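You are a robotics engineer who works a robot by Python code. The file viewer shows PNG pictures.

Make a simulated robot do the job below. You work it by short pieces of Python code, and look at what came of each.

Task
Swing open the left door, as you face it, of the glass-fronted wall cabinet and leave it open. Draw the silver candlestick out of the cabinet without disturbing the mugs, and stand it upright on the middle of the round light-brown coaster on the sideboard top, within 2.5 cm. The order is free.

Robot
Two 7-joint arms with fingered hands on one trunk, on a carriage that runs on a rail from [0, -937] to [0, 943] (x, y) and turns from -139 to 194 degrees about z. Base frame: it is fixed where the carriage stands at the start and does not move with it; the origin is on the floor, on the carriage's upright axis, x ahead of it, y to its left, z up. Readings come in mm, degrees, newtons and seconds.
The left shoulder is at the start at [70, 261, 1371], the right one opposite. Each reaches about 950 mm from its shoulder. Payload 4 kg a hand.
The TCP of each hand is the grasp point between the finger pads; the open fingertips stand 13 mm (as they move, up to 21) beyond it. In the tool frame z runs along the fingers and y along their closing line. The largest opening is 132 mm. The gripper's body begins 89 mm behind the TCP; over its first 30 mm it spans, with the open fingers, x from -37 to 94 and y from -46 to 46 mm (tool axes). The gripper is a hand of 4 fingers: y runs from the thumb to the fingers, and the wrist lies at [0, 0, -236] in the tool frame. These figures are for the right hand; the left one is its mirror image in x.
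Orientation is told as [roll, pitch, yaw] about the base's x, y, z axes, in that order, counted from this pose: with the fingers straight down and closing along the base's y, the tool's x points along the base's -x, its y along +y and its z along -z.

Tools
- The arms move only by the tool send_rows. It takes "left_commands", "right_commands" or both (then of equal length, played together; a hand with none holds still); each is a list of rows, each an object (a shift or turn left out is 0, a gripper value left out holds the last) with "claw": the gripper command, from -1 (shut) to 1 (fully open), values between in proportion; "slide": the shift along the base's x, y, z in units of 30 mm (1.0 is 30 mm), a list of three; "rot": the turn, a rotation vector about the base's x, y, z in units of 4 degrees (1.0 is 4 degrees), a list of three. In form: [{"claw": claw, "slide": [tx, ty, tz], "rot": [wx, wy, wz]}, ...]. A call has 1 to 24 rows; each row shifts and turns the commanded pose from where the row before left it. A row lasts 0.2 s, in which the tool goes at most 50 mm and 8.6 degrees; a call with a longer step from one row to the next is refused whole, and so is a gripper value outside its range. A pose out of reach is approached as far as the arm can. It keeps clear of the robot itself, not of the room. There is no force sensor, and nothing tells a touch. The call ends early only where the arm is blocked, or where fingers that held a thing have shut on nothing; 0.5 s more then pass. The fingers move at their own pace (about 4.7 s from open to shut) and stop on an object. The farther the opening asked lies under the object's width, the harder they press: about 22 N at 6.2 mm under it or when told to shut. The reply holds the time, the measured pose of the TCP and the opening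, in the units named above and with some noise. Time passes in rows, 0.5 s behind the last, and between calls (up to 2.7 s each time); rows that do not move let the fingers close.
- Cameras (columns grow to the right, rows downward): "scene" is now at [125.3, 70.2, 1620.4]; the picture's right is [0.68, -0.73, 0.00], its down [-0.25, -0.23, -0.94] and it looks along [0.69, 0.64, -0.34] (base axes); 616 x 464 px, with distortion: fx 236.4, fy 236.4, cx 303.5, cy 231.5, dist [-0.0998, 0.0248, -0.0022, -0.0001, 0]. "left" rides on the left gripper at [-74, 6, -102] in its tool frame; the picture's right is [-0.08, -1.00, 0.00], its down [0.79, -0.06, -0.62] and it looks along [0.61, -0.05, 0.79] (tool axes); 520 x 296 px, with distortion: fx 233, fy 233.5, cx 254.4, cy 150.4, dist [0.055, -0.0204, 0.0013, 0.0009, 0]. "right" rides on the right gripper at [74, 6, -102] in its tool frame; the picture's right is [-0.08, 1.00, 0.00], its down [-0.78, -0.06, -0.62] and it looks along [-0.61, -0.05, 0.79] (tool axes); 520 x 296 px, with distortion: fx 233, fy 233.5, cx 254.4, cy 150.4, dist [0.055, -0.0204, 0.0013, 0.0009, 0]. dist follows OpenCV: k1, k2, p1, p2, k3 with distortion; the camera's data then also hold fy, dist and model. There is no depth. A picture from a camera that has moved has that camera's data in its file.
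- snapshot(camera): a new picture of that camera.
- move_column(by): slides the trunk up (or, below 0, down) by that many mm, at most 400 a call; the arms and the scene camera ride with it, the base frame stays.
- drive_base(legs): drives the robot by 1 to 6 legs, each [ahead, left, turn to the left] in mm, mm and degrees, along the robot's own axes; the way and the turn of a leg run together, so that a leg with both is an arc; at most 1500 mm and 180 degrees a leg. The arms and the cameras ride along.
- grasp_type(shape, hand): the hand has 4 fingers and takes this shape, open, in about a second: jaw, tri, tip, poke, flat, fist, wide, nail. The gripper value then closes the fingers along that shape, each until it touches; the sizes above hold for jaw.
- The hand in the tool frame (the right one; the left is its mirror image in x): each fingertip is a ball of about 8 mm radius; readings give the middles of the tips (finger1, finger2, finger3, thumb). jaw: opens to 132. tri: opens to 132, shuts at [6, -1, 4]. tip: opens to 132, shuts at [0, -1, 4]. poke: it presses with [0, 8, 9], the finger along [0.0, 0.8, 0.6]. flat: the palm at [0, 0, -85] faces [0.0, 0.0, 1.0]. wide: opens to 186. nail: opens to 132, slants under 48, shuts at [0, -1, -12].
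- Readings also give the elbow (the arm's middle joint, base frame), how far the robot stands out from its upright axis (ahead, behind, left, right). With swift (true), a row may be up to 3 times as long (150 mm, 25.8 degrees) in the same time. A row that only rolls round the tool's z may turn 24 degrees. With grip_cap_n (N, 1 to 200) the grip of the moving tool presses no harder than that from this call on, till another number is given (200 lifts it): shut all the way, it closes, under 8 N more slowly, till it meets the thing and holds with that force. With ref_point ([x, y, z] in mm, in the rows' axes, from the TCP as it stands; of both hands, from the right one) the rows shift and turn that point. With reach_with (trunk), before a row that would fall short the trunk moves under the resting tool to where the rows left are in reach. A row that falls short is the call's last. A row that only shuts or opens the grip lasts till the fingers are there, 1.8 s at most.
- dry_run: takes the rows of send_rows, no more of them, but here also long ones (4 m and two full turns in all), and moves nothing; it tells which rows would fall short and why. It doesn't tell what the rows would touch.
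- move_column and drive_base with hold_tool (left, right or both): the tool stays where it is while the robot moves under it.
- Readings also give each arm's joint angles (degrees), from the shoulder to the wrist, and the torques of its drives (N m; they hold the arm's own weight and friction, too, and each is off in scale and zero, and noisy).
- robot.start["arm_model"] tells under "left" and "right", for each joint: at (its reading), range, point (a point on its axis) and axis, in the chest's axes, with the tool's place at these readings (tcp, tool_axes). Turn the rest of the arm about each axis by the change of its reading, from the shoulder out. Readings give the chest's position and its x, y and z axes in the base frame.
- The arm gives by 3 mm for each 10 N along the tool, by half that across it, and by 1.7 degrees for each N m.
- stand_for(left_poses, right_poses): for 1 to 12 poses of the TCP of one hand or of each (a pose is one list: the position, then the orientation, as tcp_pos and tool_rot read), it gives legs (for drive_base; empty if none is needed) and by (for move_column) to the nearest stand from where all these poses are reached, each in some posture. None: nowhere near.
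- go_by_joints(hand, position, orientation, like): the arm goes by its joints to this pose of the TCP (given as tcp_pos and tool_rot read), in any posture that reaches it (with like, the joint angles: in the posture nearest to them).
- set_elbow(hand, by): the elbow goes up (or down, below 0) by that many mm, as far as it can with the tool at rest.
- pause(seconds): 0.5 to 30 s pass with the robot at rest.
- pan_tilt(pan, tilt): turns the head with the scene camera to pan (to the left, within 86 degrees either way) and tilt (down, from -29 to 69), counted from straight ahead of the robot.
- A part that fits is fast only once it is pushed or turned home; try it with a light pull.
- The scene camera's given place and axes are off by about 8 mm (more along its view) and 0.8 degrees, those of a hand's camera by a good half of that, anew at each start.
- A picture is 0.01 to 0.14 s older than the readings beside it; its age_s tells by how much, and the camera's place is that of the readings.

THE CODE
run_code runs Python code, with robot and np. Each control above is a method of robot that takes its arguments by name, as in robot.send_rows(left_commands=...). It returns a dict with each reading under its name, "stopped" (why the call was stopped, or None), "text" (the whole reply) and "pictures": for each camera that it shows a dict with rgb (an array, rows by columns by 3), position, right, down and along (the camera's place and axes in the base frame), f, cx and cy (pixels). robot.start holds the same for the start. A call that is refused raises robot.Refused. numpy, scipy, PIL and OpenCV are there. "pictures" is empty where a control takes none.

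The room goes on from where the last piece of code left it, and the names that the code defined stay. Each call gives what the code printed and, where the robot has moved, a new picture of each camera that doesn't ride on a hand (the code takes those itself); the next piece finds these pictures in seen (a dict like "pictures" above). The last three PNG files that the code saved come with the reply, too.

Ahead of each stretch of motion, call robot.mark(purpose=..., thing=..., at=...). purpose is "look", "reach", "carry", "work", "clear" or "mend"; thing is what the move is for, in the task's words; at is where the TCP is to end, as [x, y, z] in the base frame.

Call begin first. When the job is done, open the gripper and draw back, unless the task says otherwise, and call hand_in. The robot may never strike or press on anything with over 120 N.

Request:
begin()

```text
The code runs in /workdir/runs/start0.
clock: 0.0
left_tcp_pos: [383.8, 550.1, 1587.3]
left_tool_rot: [0.1, 0.0, 0.0]
left_grip_width: 132.0
left_shape: jaw
left_fingertips: [[-23.5, 74.3, 4.6], [-1.2, 73.8, 4.9], [23.4, 73.6, 4.5], [0.1, -76.2, 3.8]]
left_joint angles: [0.9, 141.6, 1.0, 59.1, -43.3, 115.2, -109.8]
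left_joint torques: [7.06, 14.71, 5.39, -5.02, 0.96, -0.02, 0.1]
left_elbow: [95.9, 494.5, 1663.4]
right_tcp_pos: [484.6, 8.7, 1570.0]
right_tool_rot: [0.0, 0.0, 0.0]
right_grip_width: 131.8
right_shape: jaw
right_fingertips: [[22.8, 73.2, 4.7], [0.1, 73.7, 5.1], [-22.5, 73.5, 5.2], [0.1, -75.7, 4.2]]
right_joint angles: [137.0, 2.7, -82.7, 64.4, 132.0, -115.2, -15.4]
right_joint torques: [15.55, 5.36, 4.4, -4.9, -0.73, 0.07, 0.11]
right_elbow: [324.6, -248.9, 1644.8]
trunk travel left (down, up): [-848.0, 92.0]
robot x, y, heading: [-2.3, -2.0, -0.1]
stands out: [528.0, 219.0, 1153.0, 1147.0]
chest position: [0.3, -0.4, 1370.8]
chest axes: [[1.0, 0.0, 0.0], [0.0, 1.0, 0.0], [0.0, 0.0, 1.0]]
head pan, tilt: [43.0, 20.1]
at 0 s; pictures: scene
```

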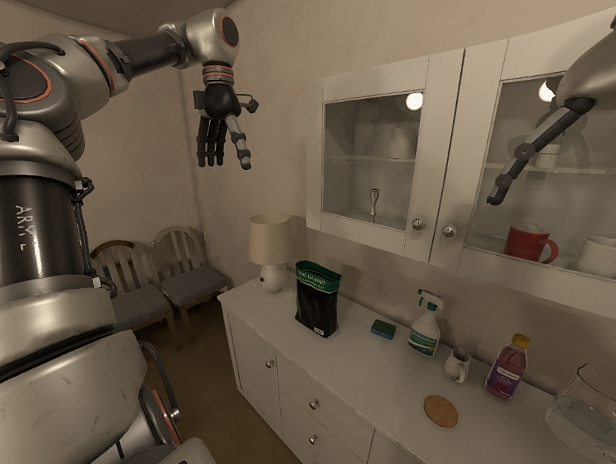

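```python
import json, cv2
from PIL import Image
s=robot.start
for k,v in s.items():
    if k not in('pictures','text'): print(k, v)
P=s['pictures']['scene']
print({k:v for k,v in P.items() if k!='rgb'})
def save(p,name,sc=2,crop=None):
    im=p['rgb'] if isinstance(p,dict) else p
    if crop: im=im[crop[1]:crop[3],crop[0]:crop[2]]
    im=cv2.resize(np.ascontiguousarray(im),None,fx=sc,fy=sc,interpolation=cv2.INTER_CUBIC)
    Image.fromarray(im).save(name)
save(P,'s0.png',2.5)
L0=robot.snapshot(camera='left')['pictures']['left']; save(L0,'l0.png')
R0=robot.snapshot(camera='right')['pictures']['right']; save(R0,'r0.png')
```

```text
stopped None
clock 0.0
left_tcp_pos [383.8, 550.1, 1587.3]
left_tool_rot [0.1, 0.0, 0.0]
left_grip_width 132.0
left_shape jaw
left_fingertips [[-23.5, 74.3, 4.6], [-1.2, 73.8, 4.9], [23.4, 73.6, 4.5], [0.1, -76.2, 3.8]]
left_joint angles [0.9, 141.6, 1.0, 59.1, -43.3, 115.2, -109.8]
left_joint torques [7.06, 14.71, 5.39, -5.02, 0.96, -0.02, 0.1]
left_elbow [95.9, 494.5, 1663.4]
right_tcp_pos [484.6, 8.7, 1570.0]
right_tool_rot [0.0, 0.0, 0.0]
right_grip_width 131.8
right_shape jaw
right_fingertips [[22.8, 73.2, 4.7], [0.1, 73.7, 5.1], [-22.5, 73.5, 5.2], [0.1, -75.7, 4.2]]
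right_joint angles [137.0, 2.7, -82.7, 64.4, 132.0, -115.2, -15.4]
right_joint torques [15.55, 5.36, 4.4, -4.9, -0.73, 0.07, 0.11]
right_elbow [324.6, -248.9, 1644.8]
trunk travel left (down, up) [-848.0, 92.0]
robot x, y, heading [-2.3, -2.0, -0.1]
stands out [528.0, 219.0, 1153.0, 1147.0]
chest position [0.3, -0.4, 1370.8]
chest axes [[1.0, 0.0, 0.0], [0.0, 1.0, 0.0], [0.0, 0.0, 1.0]]
head pan, tilt [43.0, 20.1]
arm_model {'left': {'at': [0.89, 141.57, 1.04, 59.07, -43.33, 115.16, -109.83], 'range': [[-66.0, 170.0], [-23.0, 147.0], [-147.0, 147.0], [2.0, 144.0], [-164.0, 164.0], [-115.0, 115.0], [-172.0, 172.0]], 'point': [[70.0, 187.9, 0.0], [70.0, 261.0, 0.0], [68.6, 330.5, 87.6], [96.8, 492.1, 292.7], [170.4, 541.5, 358.3], [383.6, 549.7, 453.9], [383.6, 549.7, 398.9]], 'axis': [[0.0, -1.0, 0.0], [0.9999, 0.0, 0.0155], [0.0122, -0.6215, -0.7833], [0.0277, 0.7833, -0.621], [-0.8512, -0.3072, -0.4255], [-0.3395, 0.9406, 0.0], [-0.0004, -0.0001, 1.0]], 'slides': [False, False, False, False, False, False, False], 'tcp': [383.7, 549.7, 217.6], 'tool_axes': [[-1.0, -0.0003, -0.0004], [-0.0003, 1.0, 0.0001], [0.0004, 0.0001, -1.0]]}, 'right': {'at': [136.98, 2.74, -82.72, 64.35, 132.02, -115.16, -15.42], 'range': [[-66.0, 170.0], [-23.0, 147.0], [-147.0, 147.0], [2.0, 144.0], [-164.0, 164.0], [-115.0, 115.0], [-172.0, 172.0]], 'point': [[70.0, -188.0, 0.0], [70.0, -261.1, 0.0], [146.2, -266.4, 81.6], [322.0, -247.8, 275.9], [367.5, -170.4, 339.8], [484.0, 8.4, 435.4], [484.0, 8.4, 380.4]], 'axis': [[0.0, -1.0, 0.0], [0.7311, 0.0, -0.6823], [0.6815, -0.0478, 0.7303], [-0.7294, -0.1266, 0.6723], [0.2406, 0.8725, 0.4253], [0.964, -0.2659, 0.0001], [0.0001, 0.0001, -1.0]], 'slides': [False, False, False, False, False, False, False], 'tcp': [484.0, 8.4, 199.0], 'tool_axes': [[-1.0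, 0.0, -0.0001], [0.0, 1.0, 0.0001], [0.0001, 0.0001, -1.0]]}}
{'position': array([ 125.3,   70.2, 1620.4]), 'right': array([ 0.6816, -0.7317,  0.    ]), 'down': array([-0.2518, -0.2345, -0.9389]), 'along': array([ 0.6871,  0.64  , -0.3441]), 'f': 236.4, 'cx': 303.5, 'cy': 231.5, 'fy': 236.4, 'dist': array([-0.0998,  0.0248, -0.0022, -0.0001,  0.    ]), 'model': 'radial', 'age_s': 0.017}
at 0 s; pictures: s0.png, l0.png, r0.png
```

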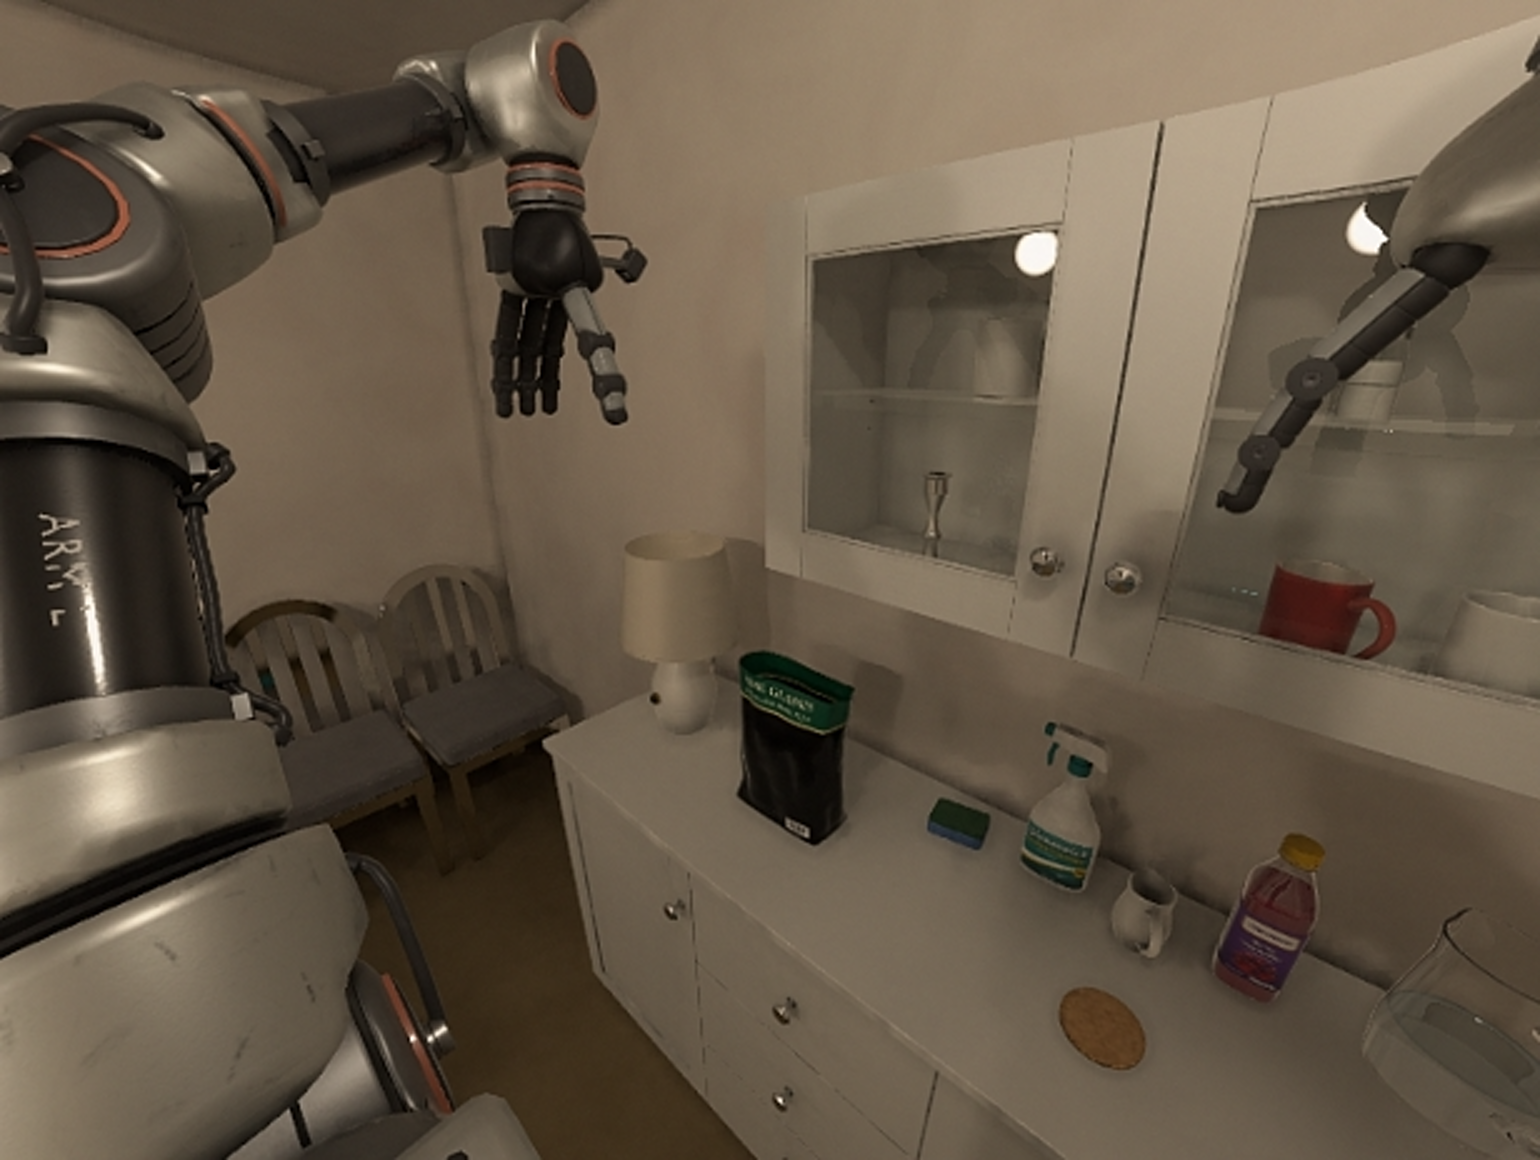

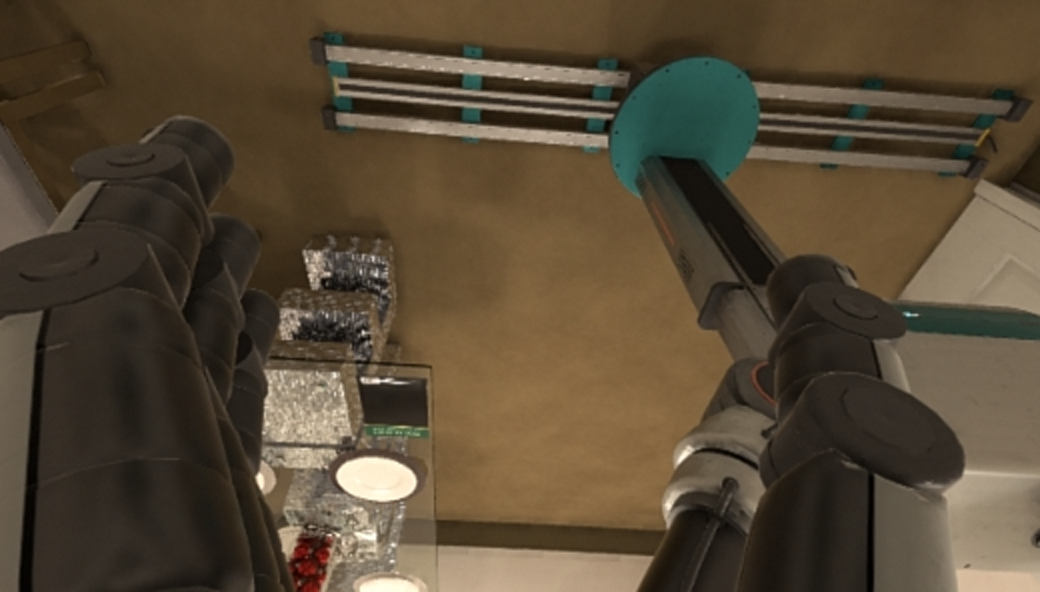

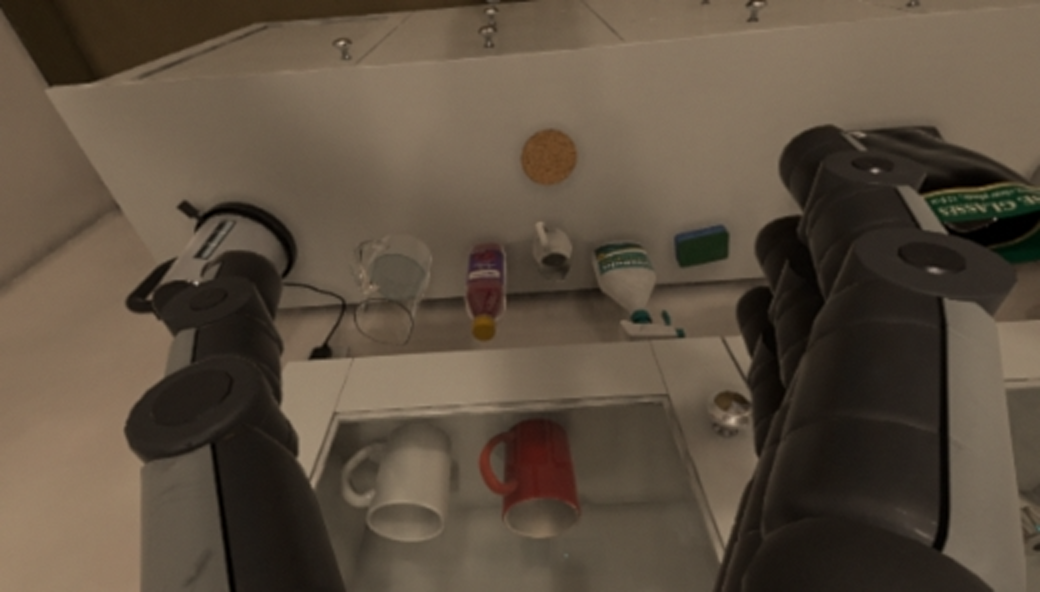

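```python
def K(p): return np.array([[p['f'],0,p['cx']],[0,p.get('fy',p['f']),p['cy']],[0,0,1.]])
def ray(p,u,v):
    n=cv2.undistortPointsIter(np.array([[[u,v]]],float),K(p),np.array(p['dist'],float),None,None,(cv2.TERM_CRITERIA_COUNT|cv2.TERM_CRITERIA_EPS,100,1e-10))[0,0]
    d=n[0]*np.array(p['right'])+n[1]*np.array(p['down'])+np.array(p['along'])
    return np.array(p['position'],float),d/np.linalg.norm(d)
def proj(p,X):
    X=np.atleast_2d(np.array(X,float))-p['position']
    Rm=np.array([p['right'],p['down'],p['along']])
    c=X@Rm.T
    uv,_=cv2.projectPoints(c,np.zeros(3),np.zeros(3),K(p),np.array(p['dist'],float))
    return uv[:,0,:]
def tri(obs):
    A=np.zeros((3,3));b=np.zeros(3);rs=[]
    for p,u,v in obs:
        o,d=ray(p,u,v);M=np.eye(3)-np.outer(d,d);A+=M;b+=M@o;rs.append((o,d))
    X=np.linalg.solve(A,b)
    return X.round(1),[round(float(np.linalg.norm(np.cross(X-o,d))),1) for o,d in rs]
def onplane(p,u,v,ax,val):
    o,d=ray(p,u,v);return (o+d*(val-o[ax])/d[ax]).round(1)
def zoom(p,name,crop,sc=6,gain=1.0,step=10):
    im=p['rgb'][crop[1]:crop[3],crop[0]:crop[2]].astype(np.float32)*gain
    im=cv2.resize(im,None,fx=sc,fy=sc,interpolation=cv2.INTER_CUBIC).clip(0,255).astype(np.uint8).copy()
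    for u in range((crop[0]//step+1)*step,crop[2],step):
        x=int((u-crop[0]+.5)*sc);cv2.line(im,(x,0),(x,8),(255,255,0),1);cv2.putText(im,str(u),(x-12,20),0,0.35,(255,255,0),1)
    for v in range((crop[1]//step+1)*step,crop[3],step):
        y=int((v-crop[1]+.5)*sc);cv2.line(im,(0,y),(8,y),(255,255,0),1);cv2.putText(im,str(v),(10,y+4),0,0.35,(255,255,0),1)
    Image.fromarray(im).save(name)
S0=P
print({k:v for k,v in R0.items() if k!='rgb'})
zoom(S0,'a.png',(300,150,560,330),5,1.3)
zoom(R0,'b.png',(220,40,420,280),5,1.5)
def q(u,v,sc): return ((u+.5)/sc-.5,(v+.5)/sc-.5)
print('coaster',tri([(S0,*q(1102,1028,2.5)),(R0,*q(549,156,2))]))
print('rknob',tri([(S0,*q(1121,579,2.5)),(R0,*q(729,412,2))]))
print('cap',tri([(S0,*q(1304,845,2.5)),(R0,*q(484,331,2))]))
print('door seam bottom',tri([(S0,*q(1072,656,2.5)),(R0,*q(722,337,2))]))
print('glass corner',tri([(S0,*q(1160,618,2.5)),(R0,*q(668,396,2))]))
print('red mug top',tri([(S0,*q(1324,573,2.5)),(R0,*q(541,517,2))]))
```

```text
{'position': array([ 409.6,   14. , 1671.1]), 'right': array([ 7.900e-02,  9.969e-01, -1.000e-04]), 'down': array([ 0.7855, -0.0622,  0.6157]), 'along': array([ 0.6138, -0.0487, -0.788 ]), 'f': 233.0, 'cx': 254.4, 'cy': 150.4, 'fy': 233.5, 'dist': array([ 0.055 , -0.0204,  0.0013,  0.0009,  0.    ]), 'model': 'radial', 'age_s': 0.022}
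coaster (array([706.2,  58.2, 902. ]), [1.0, 1.0])
rknob (array([ 711.4,  160.4, 1439. ]), [2.1, 2.1])
cap (array([ 890.7,  -63.1, 1124.9]), [0.8, 0.8])
door seam bottom (array([ 721.8,  190.4, 1345.6]), [2.2, 2.2])
glass corner (array([ 728.3,  124.4, 1406.1]), [0.6, 0.6])
red mug top (array([ 837.7,   10.1, 1449.1]), [0.6, 0.6])
at 0 s; pictures: a.png, b.png
```

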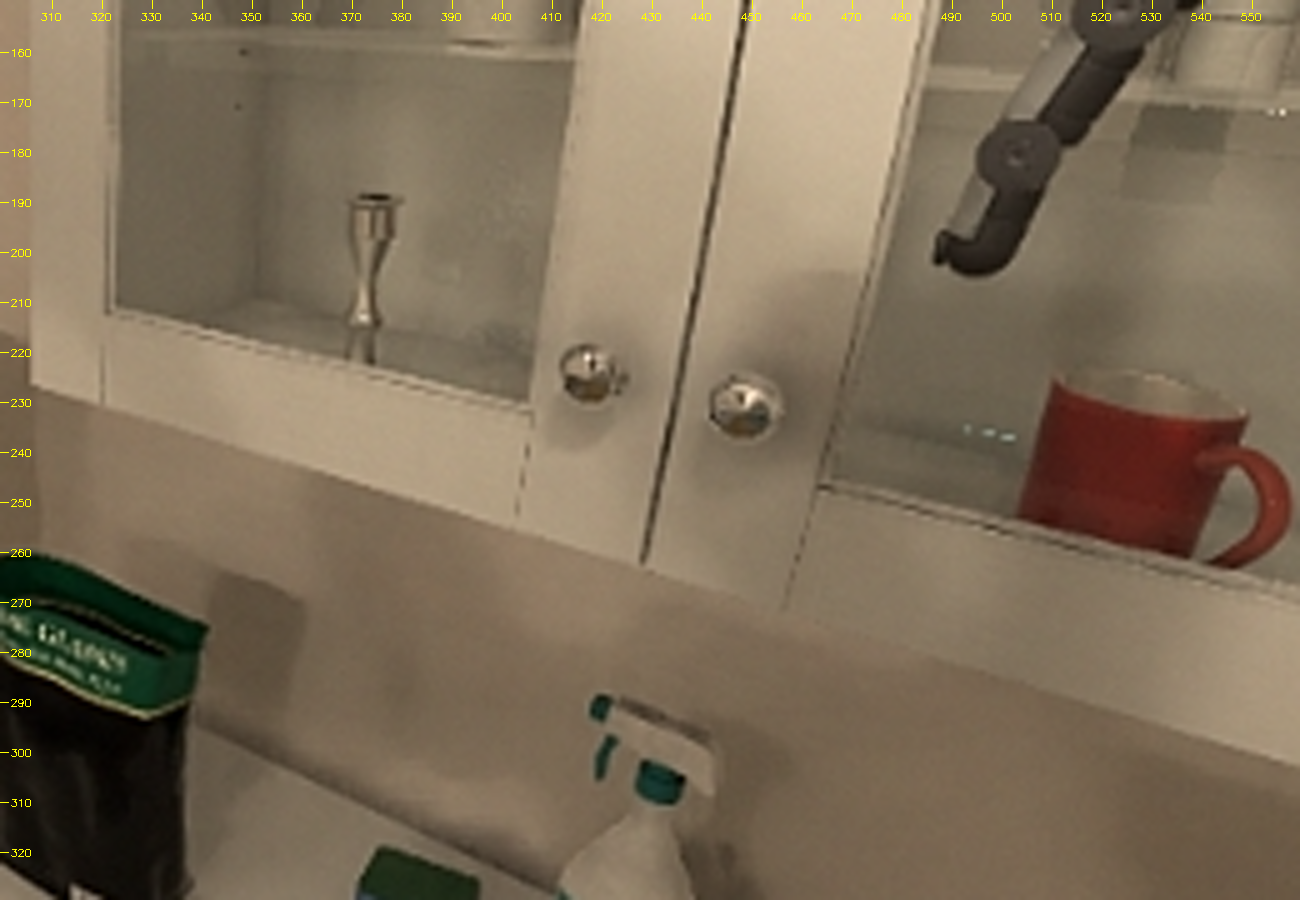

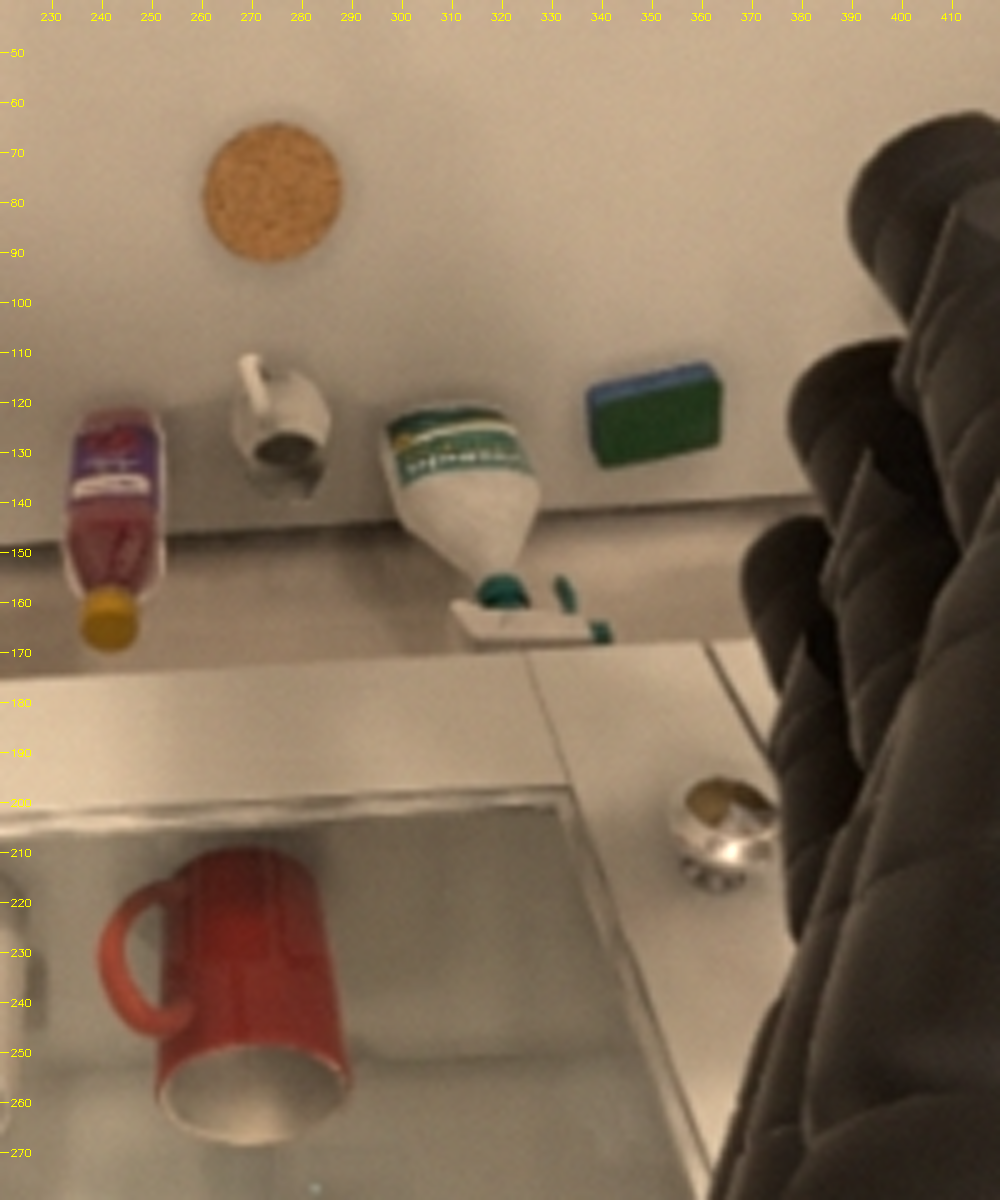

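```python
print('seam bottom',tri([(S0,428.3,262.3),(R0,360.6,168.0)]))
print('stile bottom',tri([(S0,456.6,271.2),(R0,324.5,169.4)]))
print('glass corner',tri([(S0,463.2,246.6),(R0,333.6,196.7)]))
print('rknob',tri([(S0,448.3,231),(R0,364.4,205)]))
for x in (722,730):
  print('x',x)
  for n,(u,v) in dict(LBL=(305.8,226.2),LTL=q(768,198,2.5),seamT=q(1162,121,2.5),seamB=(428.3,262.3),glBL=(321.5,211.3),glTL=q(808,254,2.5),glTR=q(1062,222,2.5),glBR=(406,231.5),stB=(403,253),RB=q(1538,795,2.5),RT=q(1530,20,2.5)).items():
    print(n,onplane(S0,u,v,0,x))
for x in(700,705,710): print('lknob',onplane(S0,417.6,224.2,0,x),'r',onplane(S0,448.3,231,0,x),onplane(R0,364.4,205,0,x))
for x in(800,830,860,900): print('candle top',onplane(S0,374.6,189.3,0,x),onplane(S0,372.4,213.5,0,x))
for n,(u,v) in dict(cornerFL=(545,741),edge=(1060,1158),bagL=(740,795),bagF=(817,843),bagR=(846,820),sponge=(958,838),spray=(1055,880),jug=(1140,945),bottle=(1245,985),back1=(900,765),back2=(1370,990),lamp=(682,725)).items():
    print(n,onplane(S0,*q(u,v,2.5),2,898))
for n,(u,v) in dict(c=(50,88),e=(1030,3),back=(450,300),b2=(760,279)).items():
    print(n,onplane(R0,*q(u,v,2),2,898))
zoom(R0,'b.png',(460,140,520,296),6,1.5)
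zoom(S0,'a.png',(300,40,480,200),6,1.3)
```

```text
seam bottom (array([ 722.1,  190.7, 1344.7]), [2.4, 2.4])
stile bottom (array([ 720.3,  124. , 1344.8]), [1.9, 1.9])
glass corner (array([ 724.8,  124.3, 1407.3]), [1.6, 1.6])
rknob (array([ 707.3,  159.3, 1441. ]), [2.3, 2.3])
x 722
LBL [ 722.   614.7 1344.8]
LTL [ 722.   611.9 1816.2]
seamT [ 722.   195.1 1810.3]
seamB [ 722.   192.7 1346. ]
glBL [ 722.   544.3 1413.4]
glTL [ 722.   548.4 1746.2]
glTR [ 722.   263.  1745.6]
glBR [ 722.   261.4 1412.4]
stB [ 722.   260.1 1351.1]
RB [ 722.  -128.9 1345. ]
RT [ 722.    22.9 1811. ]
x 730
LBL [ 730.   622.  1341.1]
LTL [ 730.   619.1 1818.9]
seamT [ 730.   196.8 1812.8]
seamB [ 730.   194.4 1342.3]
glBL [ 730.   550.6 1410.6]
glTL [ 730.   554.8 1747.8]
glTR [ 730.   265.6 1747.3]
glBR [ 730.   263.9 1409.6]
stB [ 730.   262.7 1347.5]
RB [ 730.  -131.6 1341.3]
RT [ 730.    22.3 1813.6]
lknob [ 700.   229.4 1445. ] r [ 700.   160.  1444.6] [ 700.   153.9 1445.3]
lknob [ 705.   230.8 1443.4] r [ 705.   160.8 1443. ] [ 705.   156.3 1441.4]
lknob [ 710.   232.2 1441.9] r [ 710.   161.6 1441.5] [ 710.   158.7 1437.5]
candle top [ 800.   400.2 1494.9] [ 800.   399.7 1417.9]
candle top [ 830.   414.9 1489.3] [ 830.   414.3 1408.9]
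candle top [ 860.   429.5 1483.7] [ 860.   429.  1399.9]
candle top [ 900.   449.1 1476.3] [ 900.   448.5 1387.9]
cornerFL [ 558.5 1077.2  898. ]
edge [546.5  55.1 898. ]
bagL [721.4 673.2 898. ]
bagF [723.5 500.2 898. ]
bagR [798.2 496.2 898. ]
sponge [885.9 333.2 898. ]
spray [901.  179.6 898. ]
jug [861.7  50.6 898. ]
bottle [885.3 -68.  898. ]
back1 [990.4 505.4 898. ]
back2 [ 982.1 -189.2  898. ]
lamp [793.7 919.  898. ]
c [ 548.  -695.1  898. ]
e [550.7 717.2 898. ]
back [ 998.5 -157.6  898. ]
b2 [994.6 470.4 898. ]
at 0 s; pictures: b.png, a.png
```

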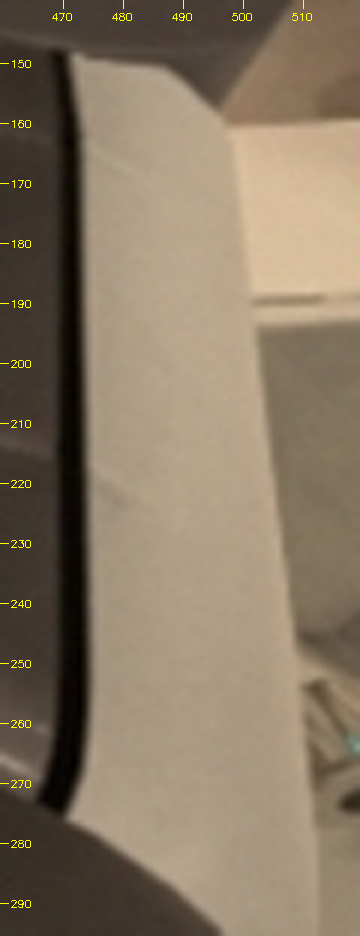

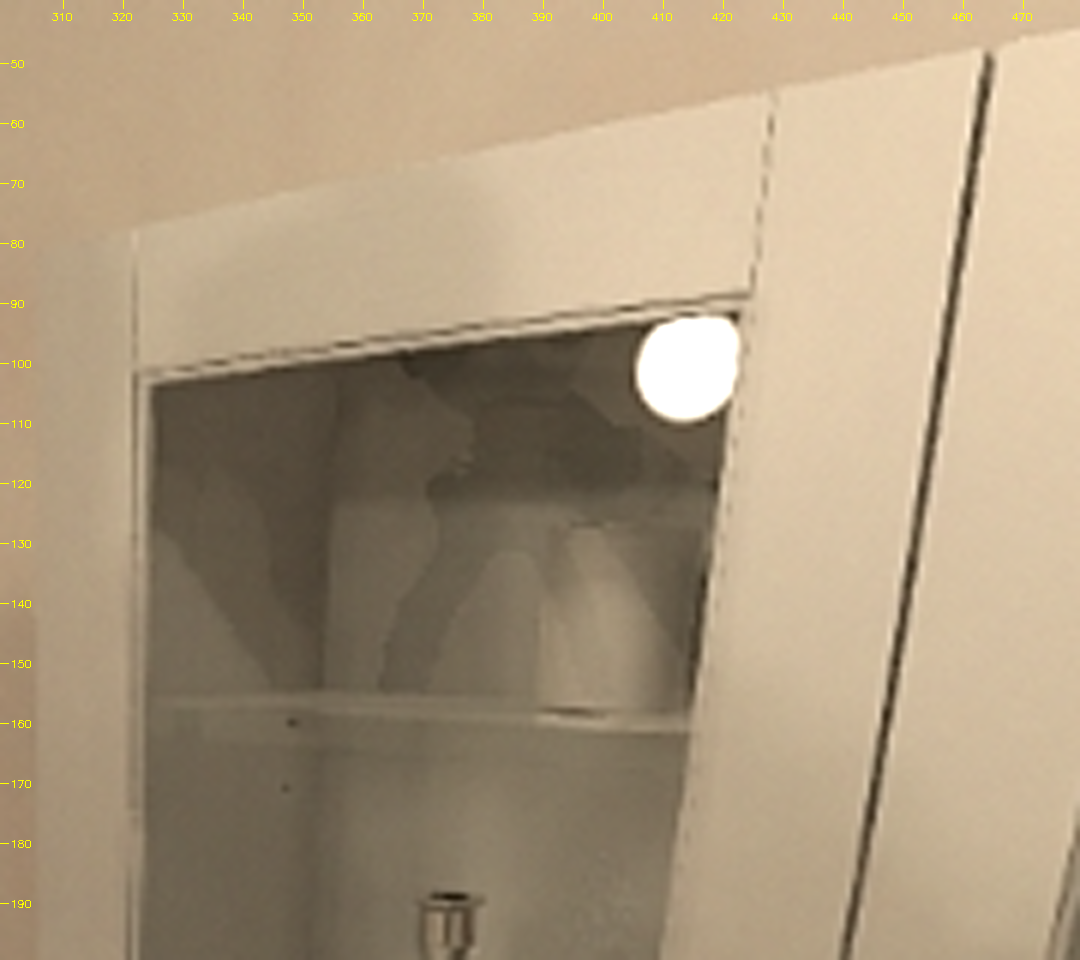

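```python
from scipy.spatial.transform import Rotation as Rot, Slerp
from scipy.optimize import least_squares
print('candle',tri([(S0,374.6,189.3),(R0,520,272.5)]))
AM=robot.start['arm_model']
R00=np.diag([-1.,1,-1])
def rpy2R(r): return Rot.from_euler('xyz',r,degrees=True).as_matrix()@R00
def R2rpy(R): return Rot.from_matrix(R@R00.T).as_euler('xyz',degrees=True)
def fk(h,qd,chest):
    m=AM[h];R=np.eye(3);t=np.zeros(3);pts=[]
    for i in range(7):
        p=np.array(m['point'][i]);a=np.array(m['axis'][i]);a=a/np.linalg.norm(a)
        pts.append(R@p+t)
        Ri=Rot.from_rotvec(a*np.radians(qd[i]-m['at'][i])).as_matrix()
        t=t+R@(p-Ri@p);R=R@Ri
    return R@np.array(m['tcp'])+t+chest,R@np.array(m['tool_axes']).T,np.array(pts)+chest
def ik(h,pos,R,chest,q0,w=0.02,elb=None):
    rg=np.array(AM[h]['range'])
    q0=np.clip(q0,rg[:,0]+.5,rg[:,1]-.5)
    def f(qd):
        p,Rr,pts=fk(h,qd,chest)
        r=[p-pos,Rot.from_matrix(Rr@R.T).as_rotvec()*300,w*(qd-q0)]
        if elb is not None: r.append(0.02*(pts[3]-elb))
        return np.concatenate(r)
    s=least_squares(f,q0,bounds=(rg[:,0],rg[:,1]))
    return s.x,np.linalg.norm(s.fun[:6])
def Rz(a): return Rot.from_euler('z',a,degrees=True).as_matrix()
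def Ry(a): return Rot.from_euler('y',a,degrees=True).as_matrix()
RL=np.array([[0,0,-1.],[0,1,0],[1,0,0]]).T
RR=np.array([[0,0,1.],[0,-1,0],[1,0,0]]).T
ch=np.array([0,380,1371.])
np.set_printoptions(suppress=True,precision=1,linewidth=160)
rng=np.random.default_rng(0)
def sols(h,pos,R,elb,n=14):
    rg=np.array(AM[h]['range']);out=[]
    for i in range(n):
        qd,e=ik(h,np.array(pos,float),R,ch,rng.uniform(rg[:,0],rg[:,1]),w=0.0005,elb=np.array(elb,float))
        if e<1 and not any(np.abs(qd-o).max()<8 for o in out): out.append(qd);print(h,qd,fk(h,qd,ch)[2][3])
    return out
sl=sols('left',[620,229,1443],RL,[250,600,1100])
sr=sols('right',[500,130,1440],Rz(25)@RR,[150,-150,1100])
```

```text
candle (array([ 847.2,  421. , 1482.6]), [4.1, 4.1])
left [ 56.8 -23.  -43.7 103.2 142.1  90.6 -58. ] [ 362.4  475.5 1207. ]
left [ 106.6   -7.5  -83.5   92.4 -164.   101.3   -3.5] [ 419.1  561.7 1478.8]
left [  98.1   -7.1  -95.8   97.7    9.  -103.8 -172. ] [ 432.6  563.7 1419.5]
left [ 58.8 -23.  -60.2  88.3 -38.  -90.6 144.1] [ 362.4  470.4 1212.2]
right [  31.1   45.    15.2  141.2 -120.4   70.1  -70.1] [ 229.  -150.2 1165.8]
right [170.   -3.1 146.1 141.2 -58.8 -79.8 -58.4] [ 160.5  121.8 1733.8]
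at 0 s; pictures: none, as the robot has not moved
```

```python
def doorpose(th,H=np.array([732,612,0.]),K0=np.array([695,229,1443.]),lag=0):
    R=Rz(-th);return H+R@(K0-H),Rz(-th+lag)@RL
def interp(p0,R0_,p1,R1,n):
    sl=Slerp([0,1],Rot.from_matrix([R0_,R1]))
    return [(np.array(p0)+(np.array(p1)-np.array(p0))*t,sl(t).as_matrix()) for t in np.linspace(0,1,n+1)[1:]]
def follow(h,path,q0,ch,every=3):
    qd=np.array(q0,float);Q=[]
    for i,(p,R) in enumerate(path):
        qd,e=ik(h,p,R,ch,qd,w=0.03);Q.append(qd)
        if i%every==every-1 or e>1 or i==len(path)-1:
            pts=fk(h,qd,ch)[2];print(i,p,qd,'el',pts[3],'wr',pts[5],round(e,1))
    return Q
for d in (260,):
    ch=np.array([0,d,1371.])
    p0,R0_,_=fk('left',AM['left']['at'],ch)
    path=interp(p0,R0_,[620,229,1443],RL,24)+interp([620,229,1443],RL,[695,229,1443],RL,3)+[doorpose(t) for t in range(5,91,5)]
    Q=follow('left',path,AM['left']['at'],ch)
    sols('left',[695,229,1443],RL,[250,600,1100])
    sols('left',*doorpose(90),[100,900,1200])
    sols('right',[850,423,1440],Rz(28)@RR,[300,0,1100])
    sols('right',[706,58,990],Rz(10)@RR,[100,-100,1000])
r=robot.dry_run(left_commands=[{'slide':[3,-8,-4],'rot':[0,-22.5,0]}])
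print(r)
```

```text
2 [ 413.2  737.1 1570.4] [  7.3 140.6   5.   76.7 -40.2  99.5 -94.6] el [  64.   755.4 1662.3] wr [ 367.1  737.1 1802.1] 0.0
5 [ 442.8  664.5 1552.2] [ 10.3 140.8   9.   91.  -40.4  82.8 -82.3] el [  48.1  752.7 1663.6] wr [ 352.3  664.5 1770.5] 0.0
8 [ 472.3  591.9 1534. ] [ 10.4 143.5  12.9 102.7 -43.2  65.1 -70.3] el [  45.2  737.  1675.2] wr [ 341.   591.9 1730.4] 0.0
11 [ 501.9  519.4 1515.8] [  6.2 147.   21.  110.9 -53.7  50.3 -51.9] el [  64.7  714.5 1690.9] wr [ 334.7  519.3 1682.9] 0.0
14 [ 531.4  446.8 1497.6] [ -7.7 147.   42.3 114.9 -81.2  52.3 -20.4] el [ 136.3  706.2 1689. ] wr [ 334.9  446.7 1628.8] 0.0
17 [ 560.9  374.2 1479.4] [ -39.9  147.    79.4  117.5 -112.6   79.5   -2. ] el [ 285.7  698.  1619.9] wr [ 342.6  374.2 1569.8] 0.0
18 [ 570.8  350.  1473.3] [ -57.5  147.    97.1  119.5 -125.1   91.4   -6.4] el [ 345.6  697.8 1551.5] wr [ 347.1  364.6 1549.1] 11.5
19 [ 580.6  325.8 1467.3] [ -61.3  147.    98.3  121.3 -131.7   90.3   -6.1] el [ 356.6  697.8 1533.4] wr [ 353.3  364.3 1528.2] 30.3
20 [ 590.5  301.6 1461.2] [ -65.3  147.    99.4  122.8 -138.6   89.    -6.3] el [ 367.   697.9 1513.5] wr [ 360.9  363.9 1506.9] 49.0
21 [ 600.3  277.4 1455.1] [ -66.   147.    97.1  123.7 -143.9   85.9   -4.6] el [ 369.4  697.8 1508.6] wr [ 369.   363.8 1488.5] 68.0
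22 [ 610.2  253.2 1449.1] [ -66.   147.    94.3  124.2 -148.9   82.6   -2.6] el [ 370.1  697.6 1507.2] wr [ 377.5  364.5 1472.4] 87.9
23 [ 620.  229. 1443.] [ -66.   147.    91.7  124.5 -153.7   79.5   -0.7] el [ 370.7  697.6 1505.9] wr [ 386.3  365.9 1458.1] 108.6
24 [ 645.  229. 1443.] [ -66.   147.    90.2  121.4 -154.5   76.1   -1. ] el [ 371.   697.6 1505.2] wr [ 406.   367.2 1458. ] 109.9
25 [ 670.  229. 1443.] [ -66.   147.    88.9  118.3 -155.1   72.7   -1.3] el [ 371.3  697.6 1504.5] wr [ 425.6  369.7 1458. ] 112.4
26 [ 695.  229. 1443.] [ -66.   147.    87.6  115.1 -155.6   69.2   -1.6] el [ 371.6  697.6 1503.9] wr [ 444.7  373.2 1458.2] 116.1
27 [ 661.8  233.7 1443. ] [ -66.   147.    88.7  118.9 -155.4   70.5   -1. ] el [ 371.3  697.6 1504.5] wr [ 422.9  369.5 1456. ] 92.4
28 [ 629.1  241.2 1443. ] [ -66.   147.    90.   122.8 -155.1   72.2   -0.3] el [ 371.1  697.6 1505.1] wr [ 399.7  367.2 1453.4] 68.1
29 [ 597.1  251.6 1443. ] [ -66.   147.    91.3  127.  -154.8   74.2    0.6] el [ 370.8  697.6 1505.8] wr [ 374.9  366.6 1450.2] 43.5
30 [ 566.2  264.8 1443. ] [ -66.   147.    92.8  131.6 -154.5   76.6    1.5] el [ 370.4  697.6 1506.5] wr [ 348.5  368.2 1446.4] 18.5
32 [ 508.5  298.8 1443. ] [ -64.2  138.4   94.8  142.2 -151.5   70.9    2.1] el [ 338.4  744.8 1503.8] wr [ 303.8  417.  1443. ] 0.0
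33 [ 482.   319.5 1443. ] [ -66.   129.7   99.   144.  -145.7   60.5   -4.3] el [ 307.  788. 1482.] wr [ 296.6  454.8 1452.2] 10.6
34 [ 457.5  342.4 1443. ] [ -66.   119.1  100.1  144.  -137.1   46.1  -13.1] el [ 258.2  831.3 1460.9] wr [ 292.9  499.1 1460.4] 20.2
35 [ 435.   367.3 1443. ] [ -66.   108.1   98.4  144.  -126.9   31.8  -25.4] el [ 201.   865.4 1434.5] wr [ 284.2  543.5 1457.8] 19.1
36 [ 414.8  394.2 1443. ] [ -66.    98.    93.7  144.  -112.2   19.4  -44.7] el [ 144.8  885.6 1406.6] wr [ 270.   580.3 1447.7] 7.9
38 [ 381.8  452.5 1443. ] [ -43.7   79.8   53.1  144.   -36.4   17.4 -139.3] el [  55.   892.1 1328.1] wr [ 263.7  657.2 1443. ] 0.1
41 [ 352.5  548.6 1443. ] [ -37.1   69.3   52.   128.9  -20.3   54.4 -154.9] el [  19.9  878.3 1272.9] wr [ 291.3  776.9 1443. ] 0.0
44 [ 349.  649. 1443.] [ -35.4   75.    48.6  107.1   -9.9   84.4 -164.8] el [  44.2  887.  1299. ] wr [ 349.   885.3 1443. ] 0.0
left [ 58.5  -7.7 -52.3  97.3 -29.1 -83.1 140. ] [ 392.1  446.4 1196.4]
left [ 56.5  -8.8 -32.5 108.  156.   82.9 -62.5] [ 389.4  447.6 1191. ]
left [  98.4   11.8  -97.9  104.5    6.7  -91.7 -172. ] [ 437.7  566.6 1421.1]
left [ 59.2 106.2 -65.6 110.5   6.7  84.4 172. ] [  11.   886.8 1421.3]
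left [  2.   61.9  48.6 112.8 161.8 -89.1  54.5] [  96.1  860.7 1217. ]
left [   0.8   63.6   28.9  104.4  -22.9   89.1 -147.2] [  99.4  861.6 1219.6]
left [  43.7  109.7  -35.5  105.8 -164.   -86.1    5.5] [  13.5  877.9 1467. ]
left [ 170.   111.4 -146.9  105.4  -17.8   86.8 -154. ] [  75.1  874.1 1248.2]
right [ 71.1 -16.9 -43.6  54.3  -4.9 -33.8 129.8] [ 408.7  127.7 1278.8]
right [  78.1   -9.2  -37.7   51.7 -164.    32.4  -68.2] [ 432.1   77.2 1320.1]
right [  5.6  -2.4 -10.   84.6 -14.5  -0.5 103.1] [ 136.9   20.  1003.7]
right [  9.4  17.5 -14.4  91.1 164.    7.1 -54.9] [ 158.2 -106.  1023.1]
right [   9.1   15.6  -12.1   84.3 -164.     0.2  -88.9] [ 157.4  -95.2 1019.8]
{'stopped': None, 'text': 'left hand would fall short: row 1 (row 1: joint 4 at its end (1 is at the shoulder); short by 26.0 mm and 8.0 degrees; the last pose is in reach with the trunk moved by -100.0 mm; with reach_with the robot looks for a place from which the rows are in reach)\nleft fingertips at the last pose, as now bent (base frame): [[479.0, 384.0, 1491.0], [479.0, 384.0, 1468.0], [479.0, 384.0, 1445.0], [478.0, 234.0, 1468.0]]', 'left hand would fall short': 'row 1 (row 1: joint 4 at its end (1 is at the shoulder); short by 26.0 mm and 8.0 degrees; the last pose is in reach with the trunk moved by -100.0 mm; with reach_with the robot looks for a place from which the rows are in reach)', 'left fingertips at the last pose, as now bent (base frame)': [[479.0, 384.0, 1491.0], [479.0, 384.0, 1468.0], [479.0, 384.0, 1445.0], [478.0, 234.0, 1468.0]], 'pictures': {}}
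at 0 s; pictures: scene
```

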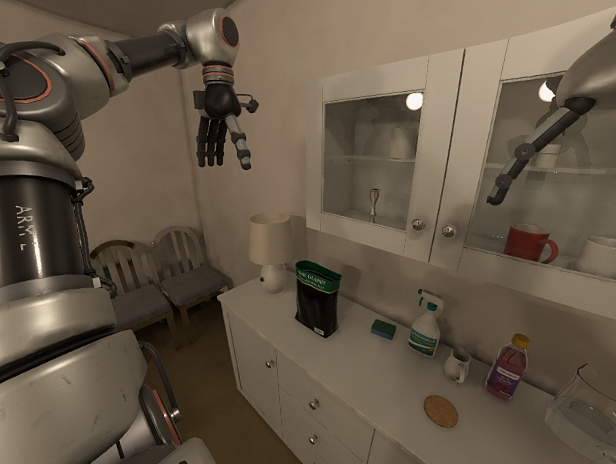

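```python
def ikm(h,pos,R,chest,q0,w=0.01,wl=0.6):
    rg=np.array(AM[h]['range']);mid=rg.mean(1);hw=(rg[:,1]-rg[:,0])/2
    q0=np.clip(q0,rg[:,0]+.5,rg[:,1]-.5)
    def f(qd):
        p,Rr,pts=fk(h,qd,chest)
        return np.concatenate([p-pos,Rot.from_matrix(Rr@R.T).as_rotvec()*300,w*(qd-q0),wl*((qd-mid)/hw)**3])
    s=least_squares(f,q0,bounds=(rg[:,0],rg[:,1]),max_nfev=60)
    return s.x,np.linalg.norm(s.fun[:6])
def study(d,hd,col):
    C=np.array([0,d,1371.+col]);Rc=Rz(hd);print('--- d',d,'hd',hd,'col',col)
    qd=np.array([56,-8,-32,108,150,83,-62.])
    L=[(np.array([620,229,1443.]),RL)]+[doorpose(t) for t in range(0,91,15)]
    L.append((L[-1][0]+[0,80,0],L[-1][1]))
    for p,R in L:
        qd,e=ikm('left',Rc.T@(p-C),Rc.T@R,np.zeros(3),qd)
        print(p,qd,'el',Rc@fk('left',qd,np.zeros(3))[2][3]+C,round(e,1))
    qd=np.array([60,0,-20,70,60,-50,100.])
    for p,R in [([560,230,1450],Rz(25)@RR),([850,423,1440],Rz(25)@RR),([560,200,1400],Rz(25)@RR),([620,100,1200],Rz(20)@RR),([706,58,990],Rz(15)@RR)]:
        qd,e=ikm('right',Rc.T@(np.array(p)-C),Rc.T@R,np.zeros(3),qd)
        print('R',p,qd,'el',Rc@fk('right',qd,np.zeros(3))[2][3]+C,round(e,1))
study(270,0,-130);study(250,12,0);study(260,8,-100)
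```

```text
--- d 270 hd 0 col -130
[ 620.  229. 1443.] [ 71.7 -16.6 -28.1 110.4 156.8 100.1 -70.8] el [ 413.6  410.2 1156.3] 0.0
[ 695.  229. 1443.] [ 73.6 -14.6 -25.6  97.6 160.1  88.5 -67.6] el [ 420.6  424.1 1167. ] 0.0
[ 597.1  251.6 1443. ] [ 62.3 -23.  -15.8 120.6 164.   95.6 -87.8] el [ 384.8  377.6 1110. ] 19.5
[ 508.5  298.8 1443. ] [ 61.7 -23.  -18.5 139.1 164.  111.8 -90.2] el [ 382.6  376.3 1106.3] 90.2
[ 435.   367.3 1443. ] [ 63.5 -23.  -18.9 144.  164.  115.  -89.3] el [ 386.7  376.1 1116.5] 182.3
[ 381.8  452.5 1443. ] [ 67.3 -23.  -15.  144.  164.  115.  -89.9] el [ 395.3  378.  1138.1] 299.5
[ 352.5  548.6 1443. ] [ 72.2 -23.   -4.4 144.  164.  115.  -95.3] el [ 405.3  383.2 1166.4] 416.0
[ 349.  649. 1443.] [  79.9  -23.    15.7  144.   164.   115.  -109. ] el [ 416.2  393.3 1209.9] 521.6
[ 349.  729. 1443.] [ 170.    41.3  147.    72.3   53.6  115.  -172. ] el [ 142.7  789.7 1501. ] 193.4
R [560, 230, 1450] [ 71.5   3.6 -36.6 131.5  12.3 -99.6 128.5] el [ 431.8    4.5 1146.7] 0.0
R [850, 423, 1440] [ 89.8 -15.2 -52.2  47.1   9.2 -39.6 135.5] el [ 423.   130.8 1259.1] 0.0
R [560, 200, 1400] [ 66.3  16.1 -41.  138.5  13.9 -93.  135.6] el [ 412.6  -74.5 1116.5] 0.0
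R [620, 100, 1200] [ 26.2  27.  -31.2 135.7  -1.  -58.1 125.8] el [ 243.9 -145.8  948.4] 0.0
R [706, 58, 990] [ 10.1  13.4 -20.  104.2  -8.5 -20.4 113.9] el [163.  -66.7 886.8] 0.0
--- d 250 hd 12 col 0
[ 620.  229. 1443.] [ 56.8 -16.4 -42.4 111.2 157.3  87.5 -59.7] el [ 340.2  461.  1197.7] 0.0
[ 695.  229. 1443.] [ 62.2 -15.4 -40.5  96.5 160.9  77.1 -55.1] el [ 355.9  470.9 1227.2] 0.0
[ 597.1  251.6 1443. ] [ 40.2 -23.  -30.5 120.8 164.   76.6 -82.2] el [ 280.3  412.6 1131.3] 29.9
[ 508.5  298.8 1443. ] [ 31.5 -23.  -35.  140.5 164.   87.5 -87.9] el [ 241.2  402.4 1098.1] 100.5
[ 435.   367.3 1443. ] [ 33.2 -23.  -37.  144.  164.   92.6 -86.7] el [ 248.3  403.  1103.8] 196.1
[ 381.8  452.5 1443. ] [ 37.  -23.  -35.7 144.  164.   96.6 -85.8] el [ 265.7  407.3 1118.3] 317.9
[ 352.5  548.6 1443. ] [ 48.7 -23.  -22.9 144.  164.  115.  -97.3] el [ 313.9  423.3 1169.4] 439.7
[ 349.  649. 1443.] [  47.3  -23.    -6.7  144.   164.   115.  -118.2] el [ 311.4  430.8 1162.3] 549.2
[ 349.  729. 1443.] [  95.8   31.6  147.     2.   125.8  115.  -172. ] el [ 273.5  789.2 1376.2] 274.4
R [560, 230, 1450] [ 38.7 -23.  -22.1 144.  -18.6 -96.8  84.9] el [ 319.2  210.9 1125. ] 0.9
R [850, 423, 1440] [ 61.5 -13.3 -25.4  70.1 -14.7 -45.2 116.9] el [ 424.5  174.3 1224.4] 0.0
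R [560, 200, 1400] [ 29.6 -23.  -19.2 144.  -17.2 -88.   81.4] el [ 279.7  201.1 1091.1] 28.1
R [620, 100, 1200] [ -4.4   2.3  -4.7 138.    4.6 -43.4  88.6] el [127.5  -2.4 997.3] 0.0
R [706, 58, 990] [ -3.1   2.2   2.6 102.4  31.  -10.7  61.8] el [136.6  -3.8 997.6] 0.0
--- d 260 hd 8 col -100
[ 620.  229. 1443.] [ 69.6 -19.1 -33.7 107.  160.4  94.9 -64.9] el [ 382.7  437.8 1174.5] 0.0
[ 695.  229. 1443.] [ 73.1 -17.3 -32.2  92.9 163.7  83.4 -61. ] el [ 390.6  450.5 1194.5] 0.0
[ 597.1  251.6 1443. ] [ 57.7 -23.  -25.7 117.8 164.   88.7 -79.4] el [ 352.7  413.5 1114.7] 37.1
[ 508.5  298.8 1443. ] [ 51.6 -23.  -29.  137.8 164.   99.9 -83.4] el [ 333.7  409.4 1083.3] 106.4
[ 435.   367.3 1443. ] [ 55.7 -23.  -29.5 144.  164.  109.  -82.3] el [ 346.   410.8 1103.5] 194.5
[ 381.8  452.5 1443. ] [ 62.2 -23.  -24.8 144.  164.  115.  -83.6] el [ 364.   415.5 1138.5] 309.5
[ 352.5  548.6 1443. ] [ 64.7 -23.  -15.6 144.  164.  115.  -89.4] el [ 371.1  420.9 1152.9] 427.4
[ 349.  649. 1443.] [  67.7  -23.     0.1  144.   164.   115.  -102.1] el [ 379.2  430.  1169.7] 537.3
[ 349.  729. 1443.] [ 170.    38.   147.    80.5   52.5  115.  -172. ] el [  73.6  779.4 1545. ] 202.6
R [560, 230, 1450] [  65.8    5.7  -33.5  138.7    5.9 -106.1  124.3] el [ 455.5   40.4 1142.4] 0.0
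R [850, 423, 1440] [ 79.8  -7.  -44.2  62.4   0.6 -48.3 131.7] el [ 458.2  128.3 1228.2] 0.0
R [560, 200, 1400] [  53.    -1.3  -26.   144.    -0.3 -104.4  109.7] el [ 413.7   77.1 1069.7] 0.0
R [620, 100, 1200] [ 11.9  12.2 -12.9 141.8   1.7 -60.7 103.5] el [220.  -45.3 919.5] 0.0
R [706, 58, 990] [  1.5   5.   -3.8 110.5   9.  -21.7  86.7] el [150.8 -13.3 900.6] 0.0
at 0 s; pictures: none, as the robot has not moved
```

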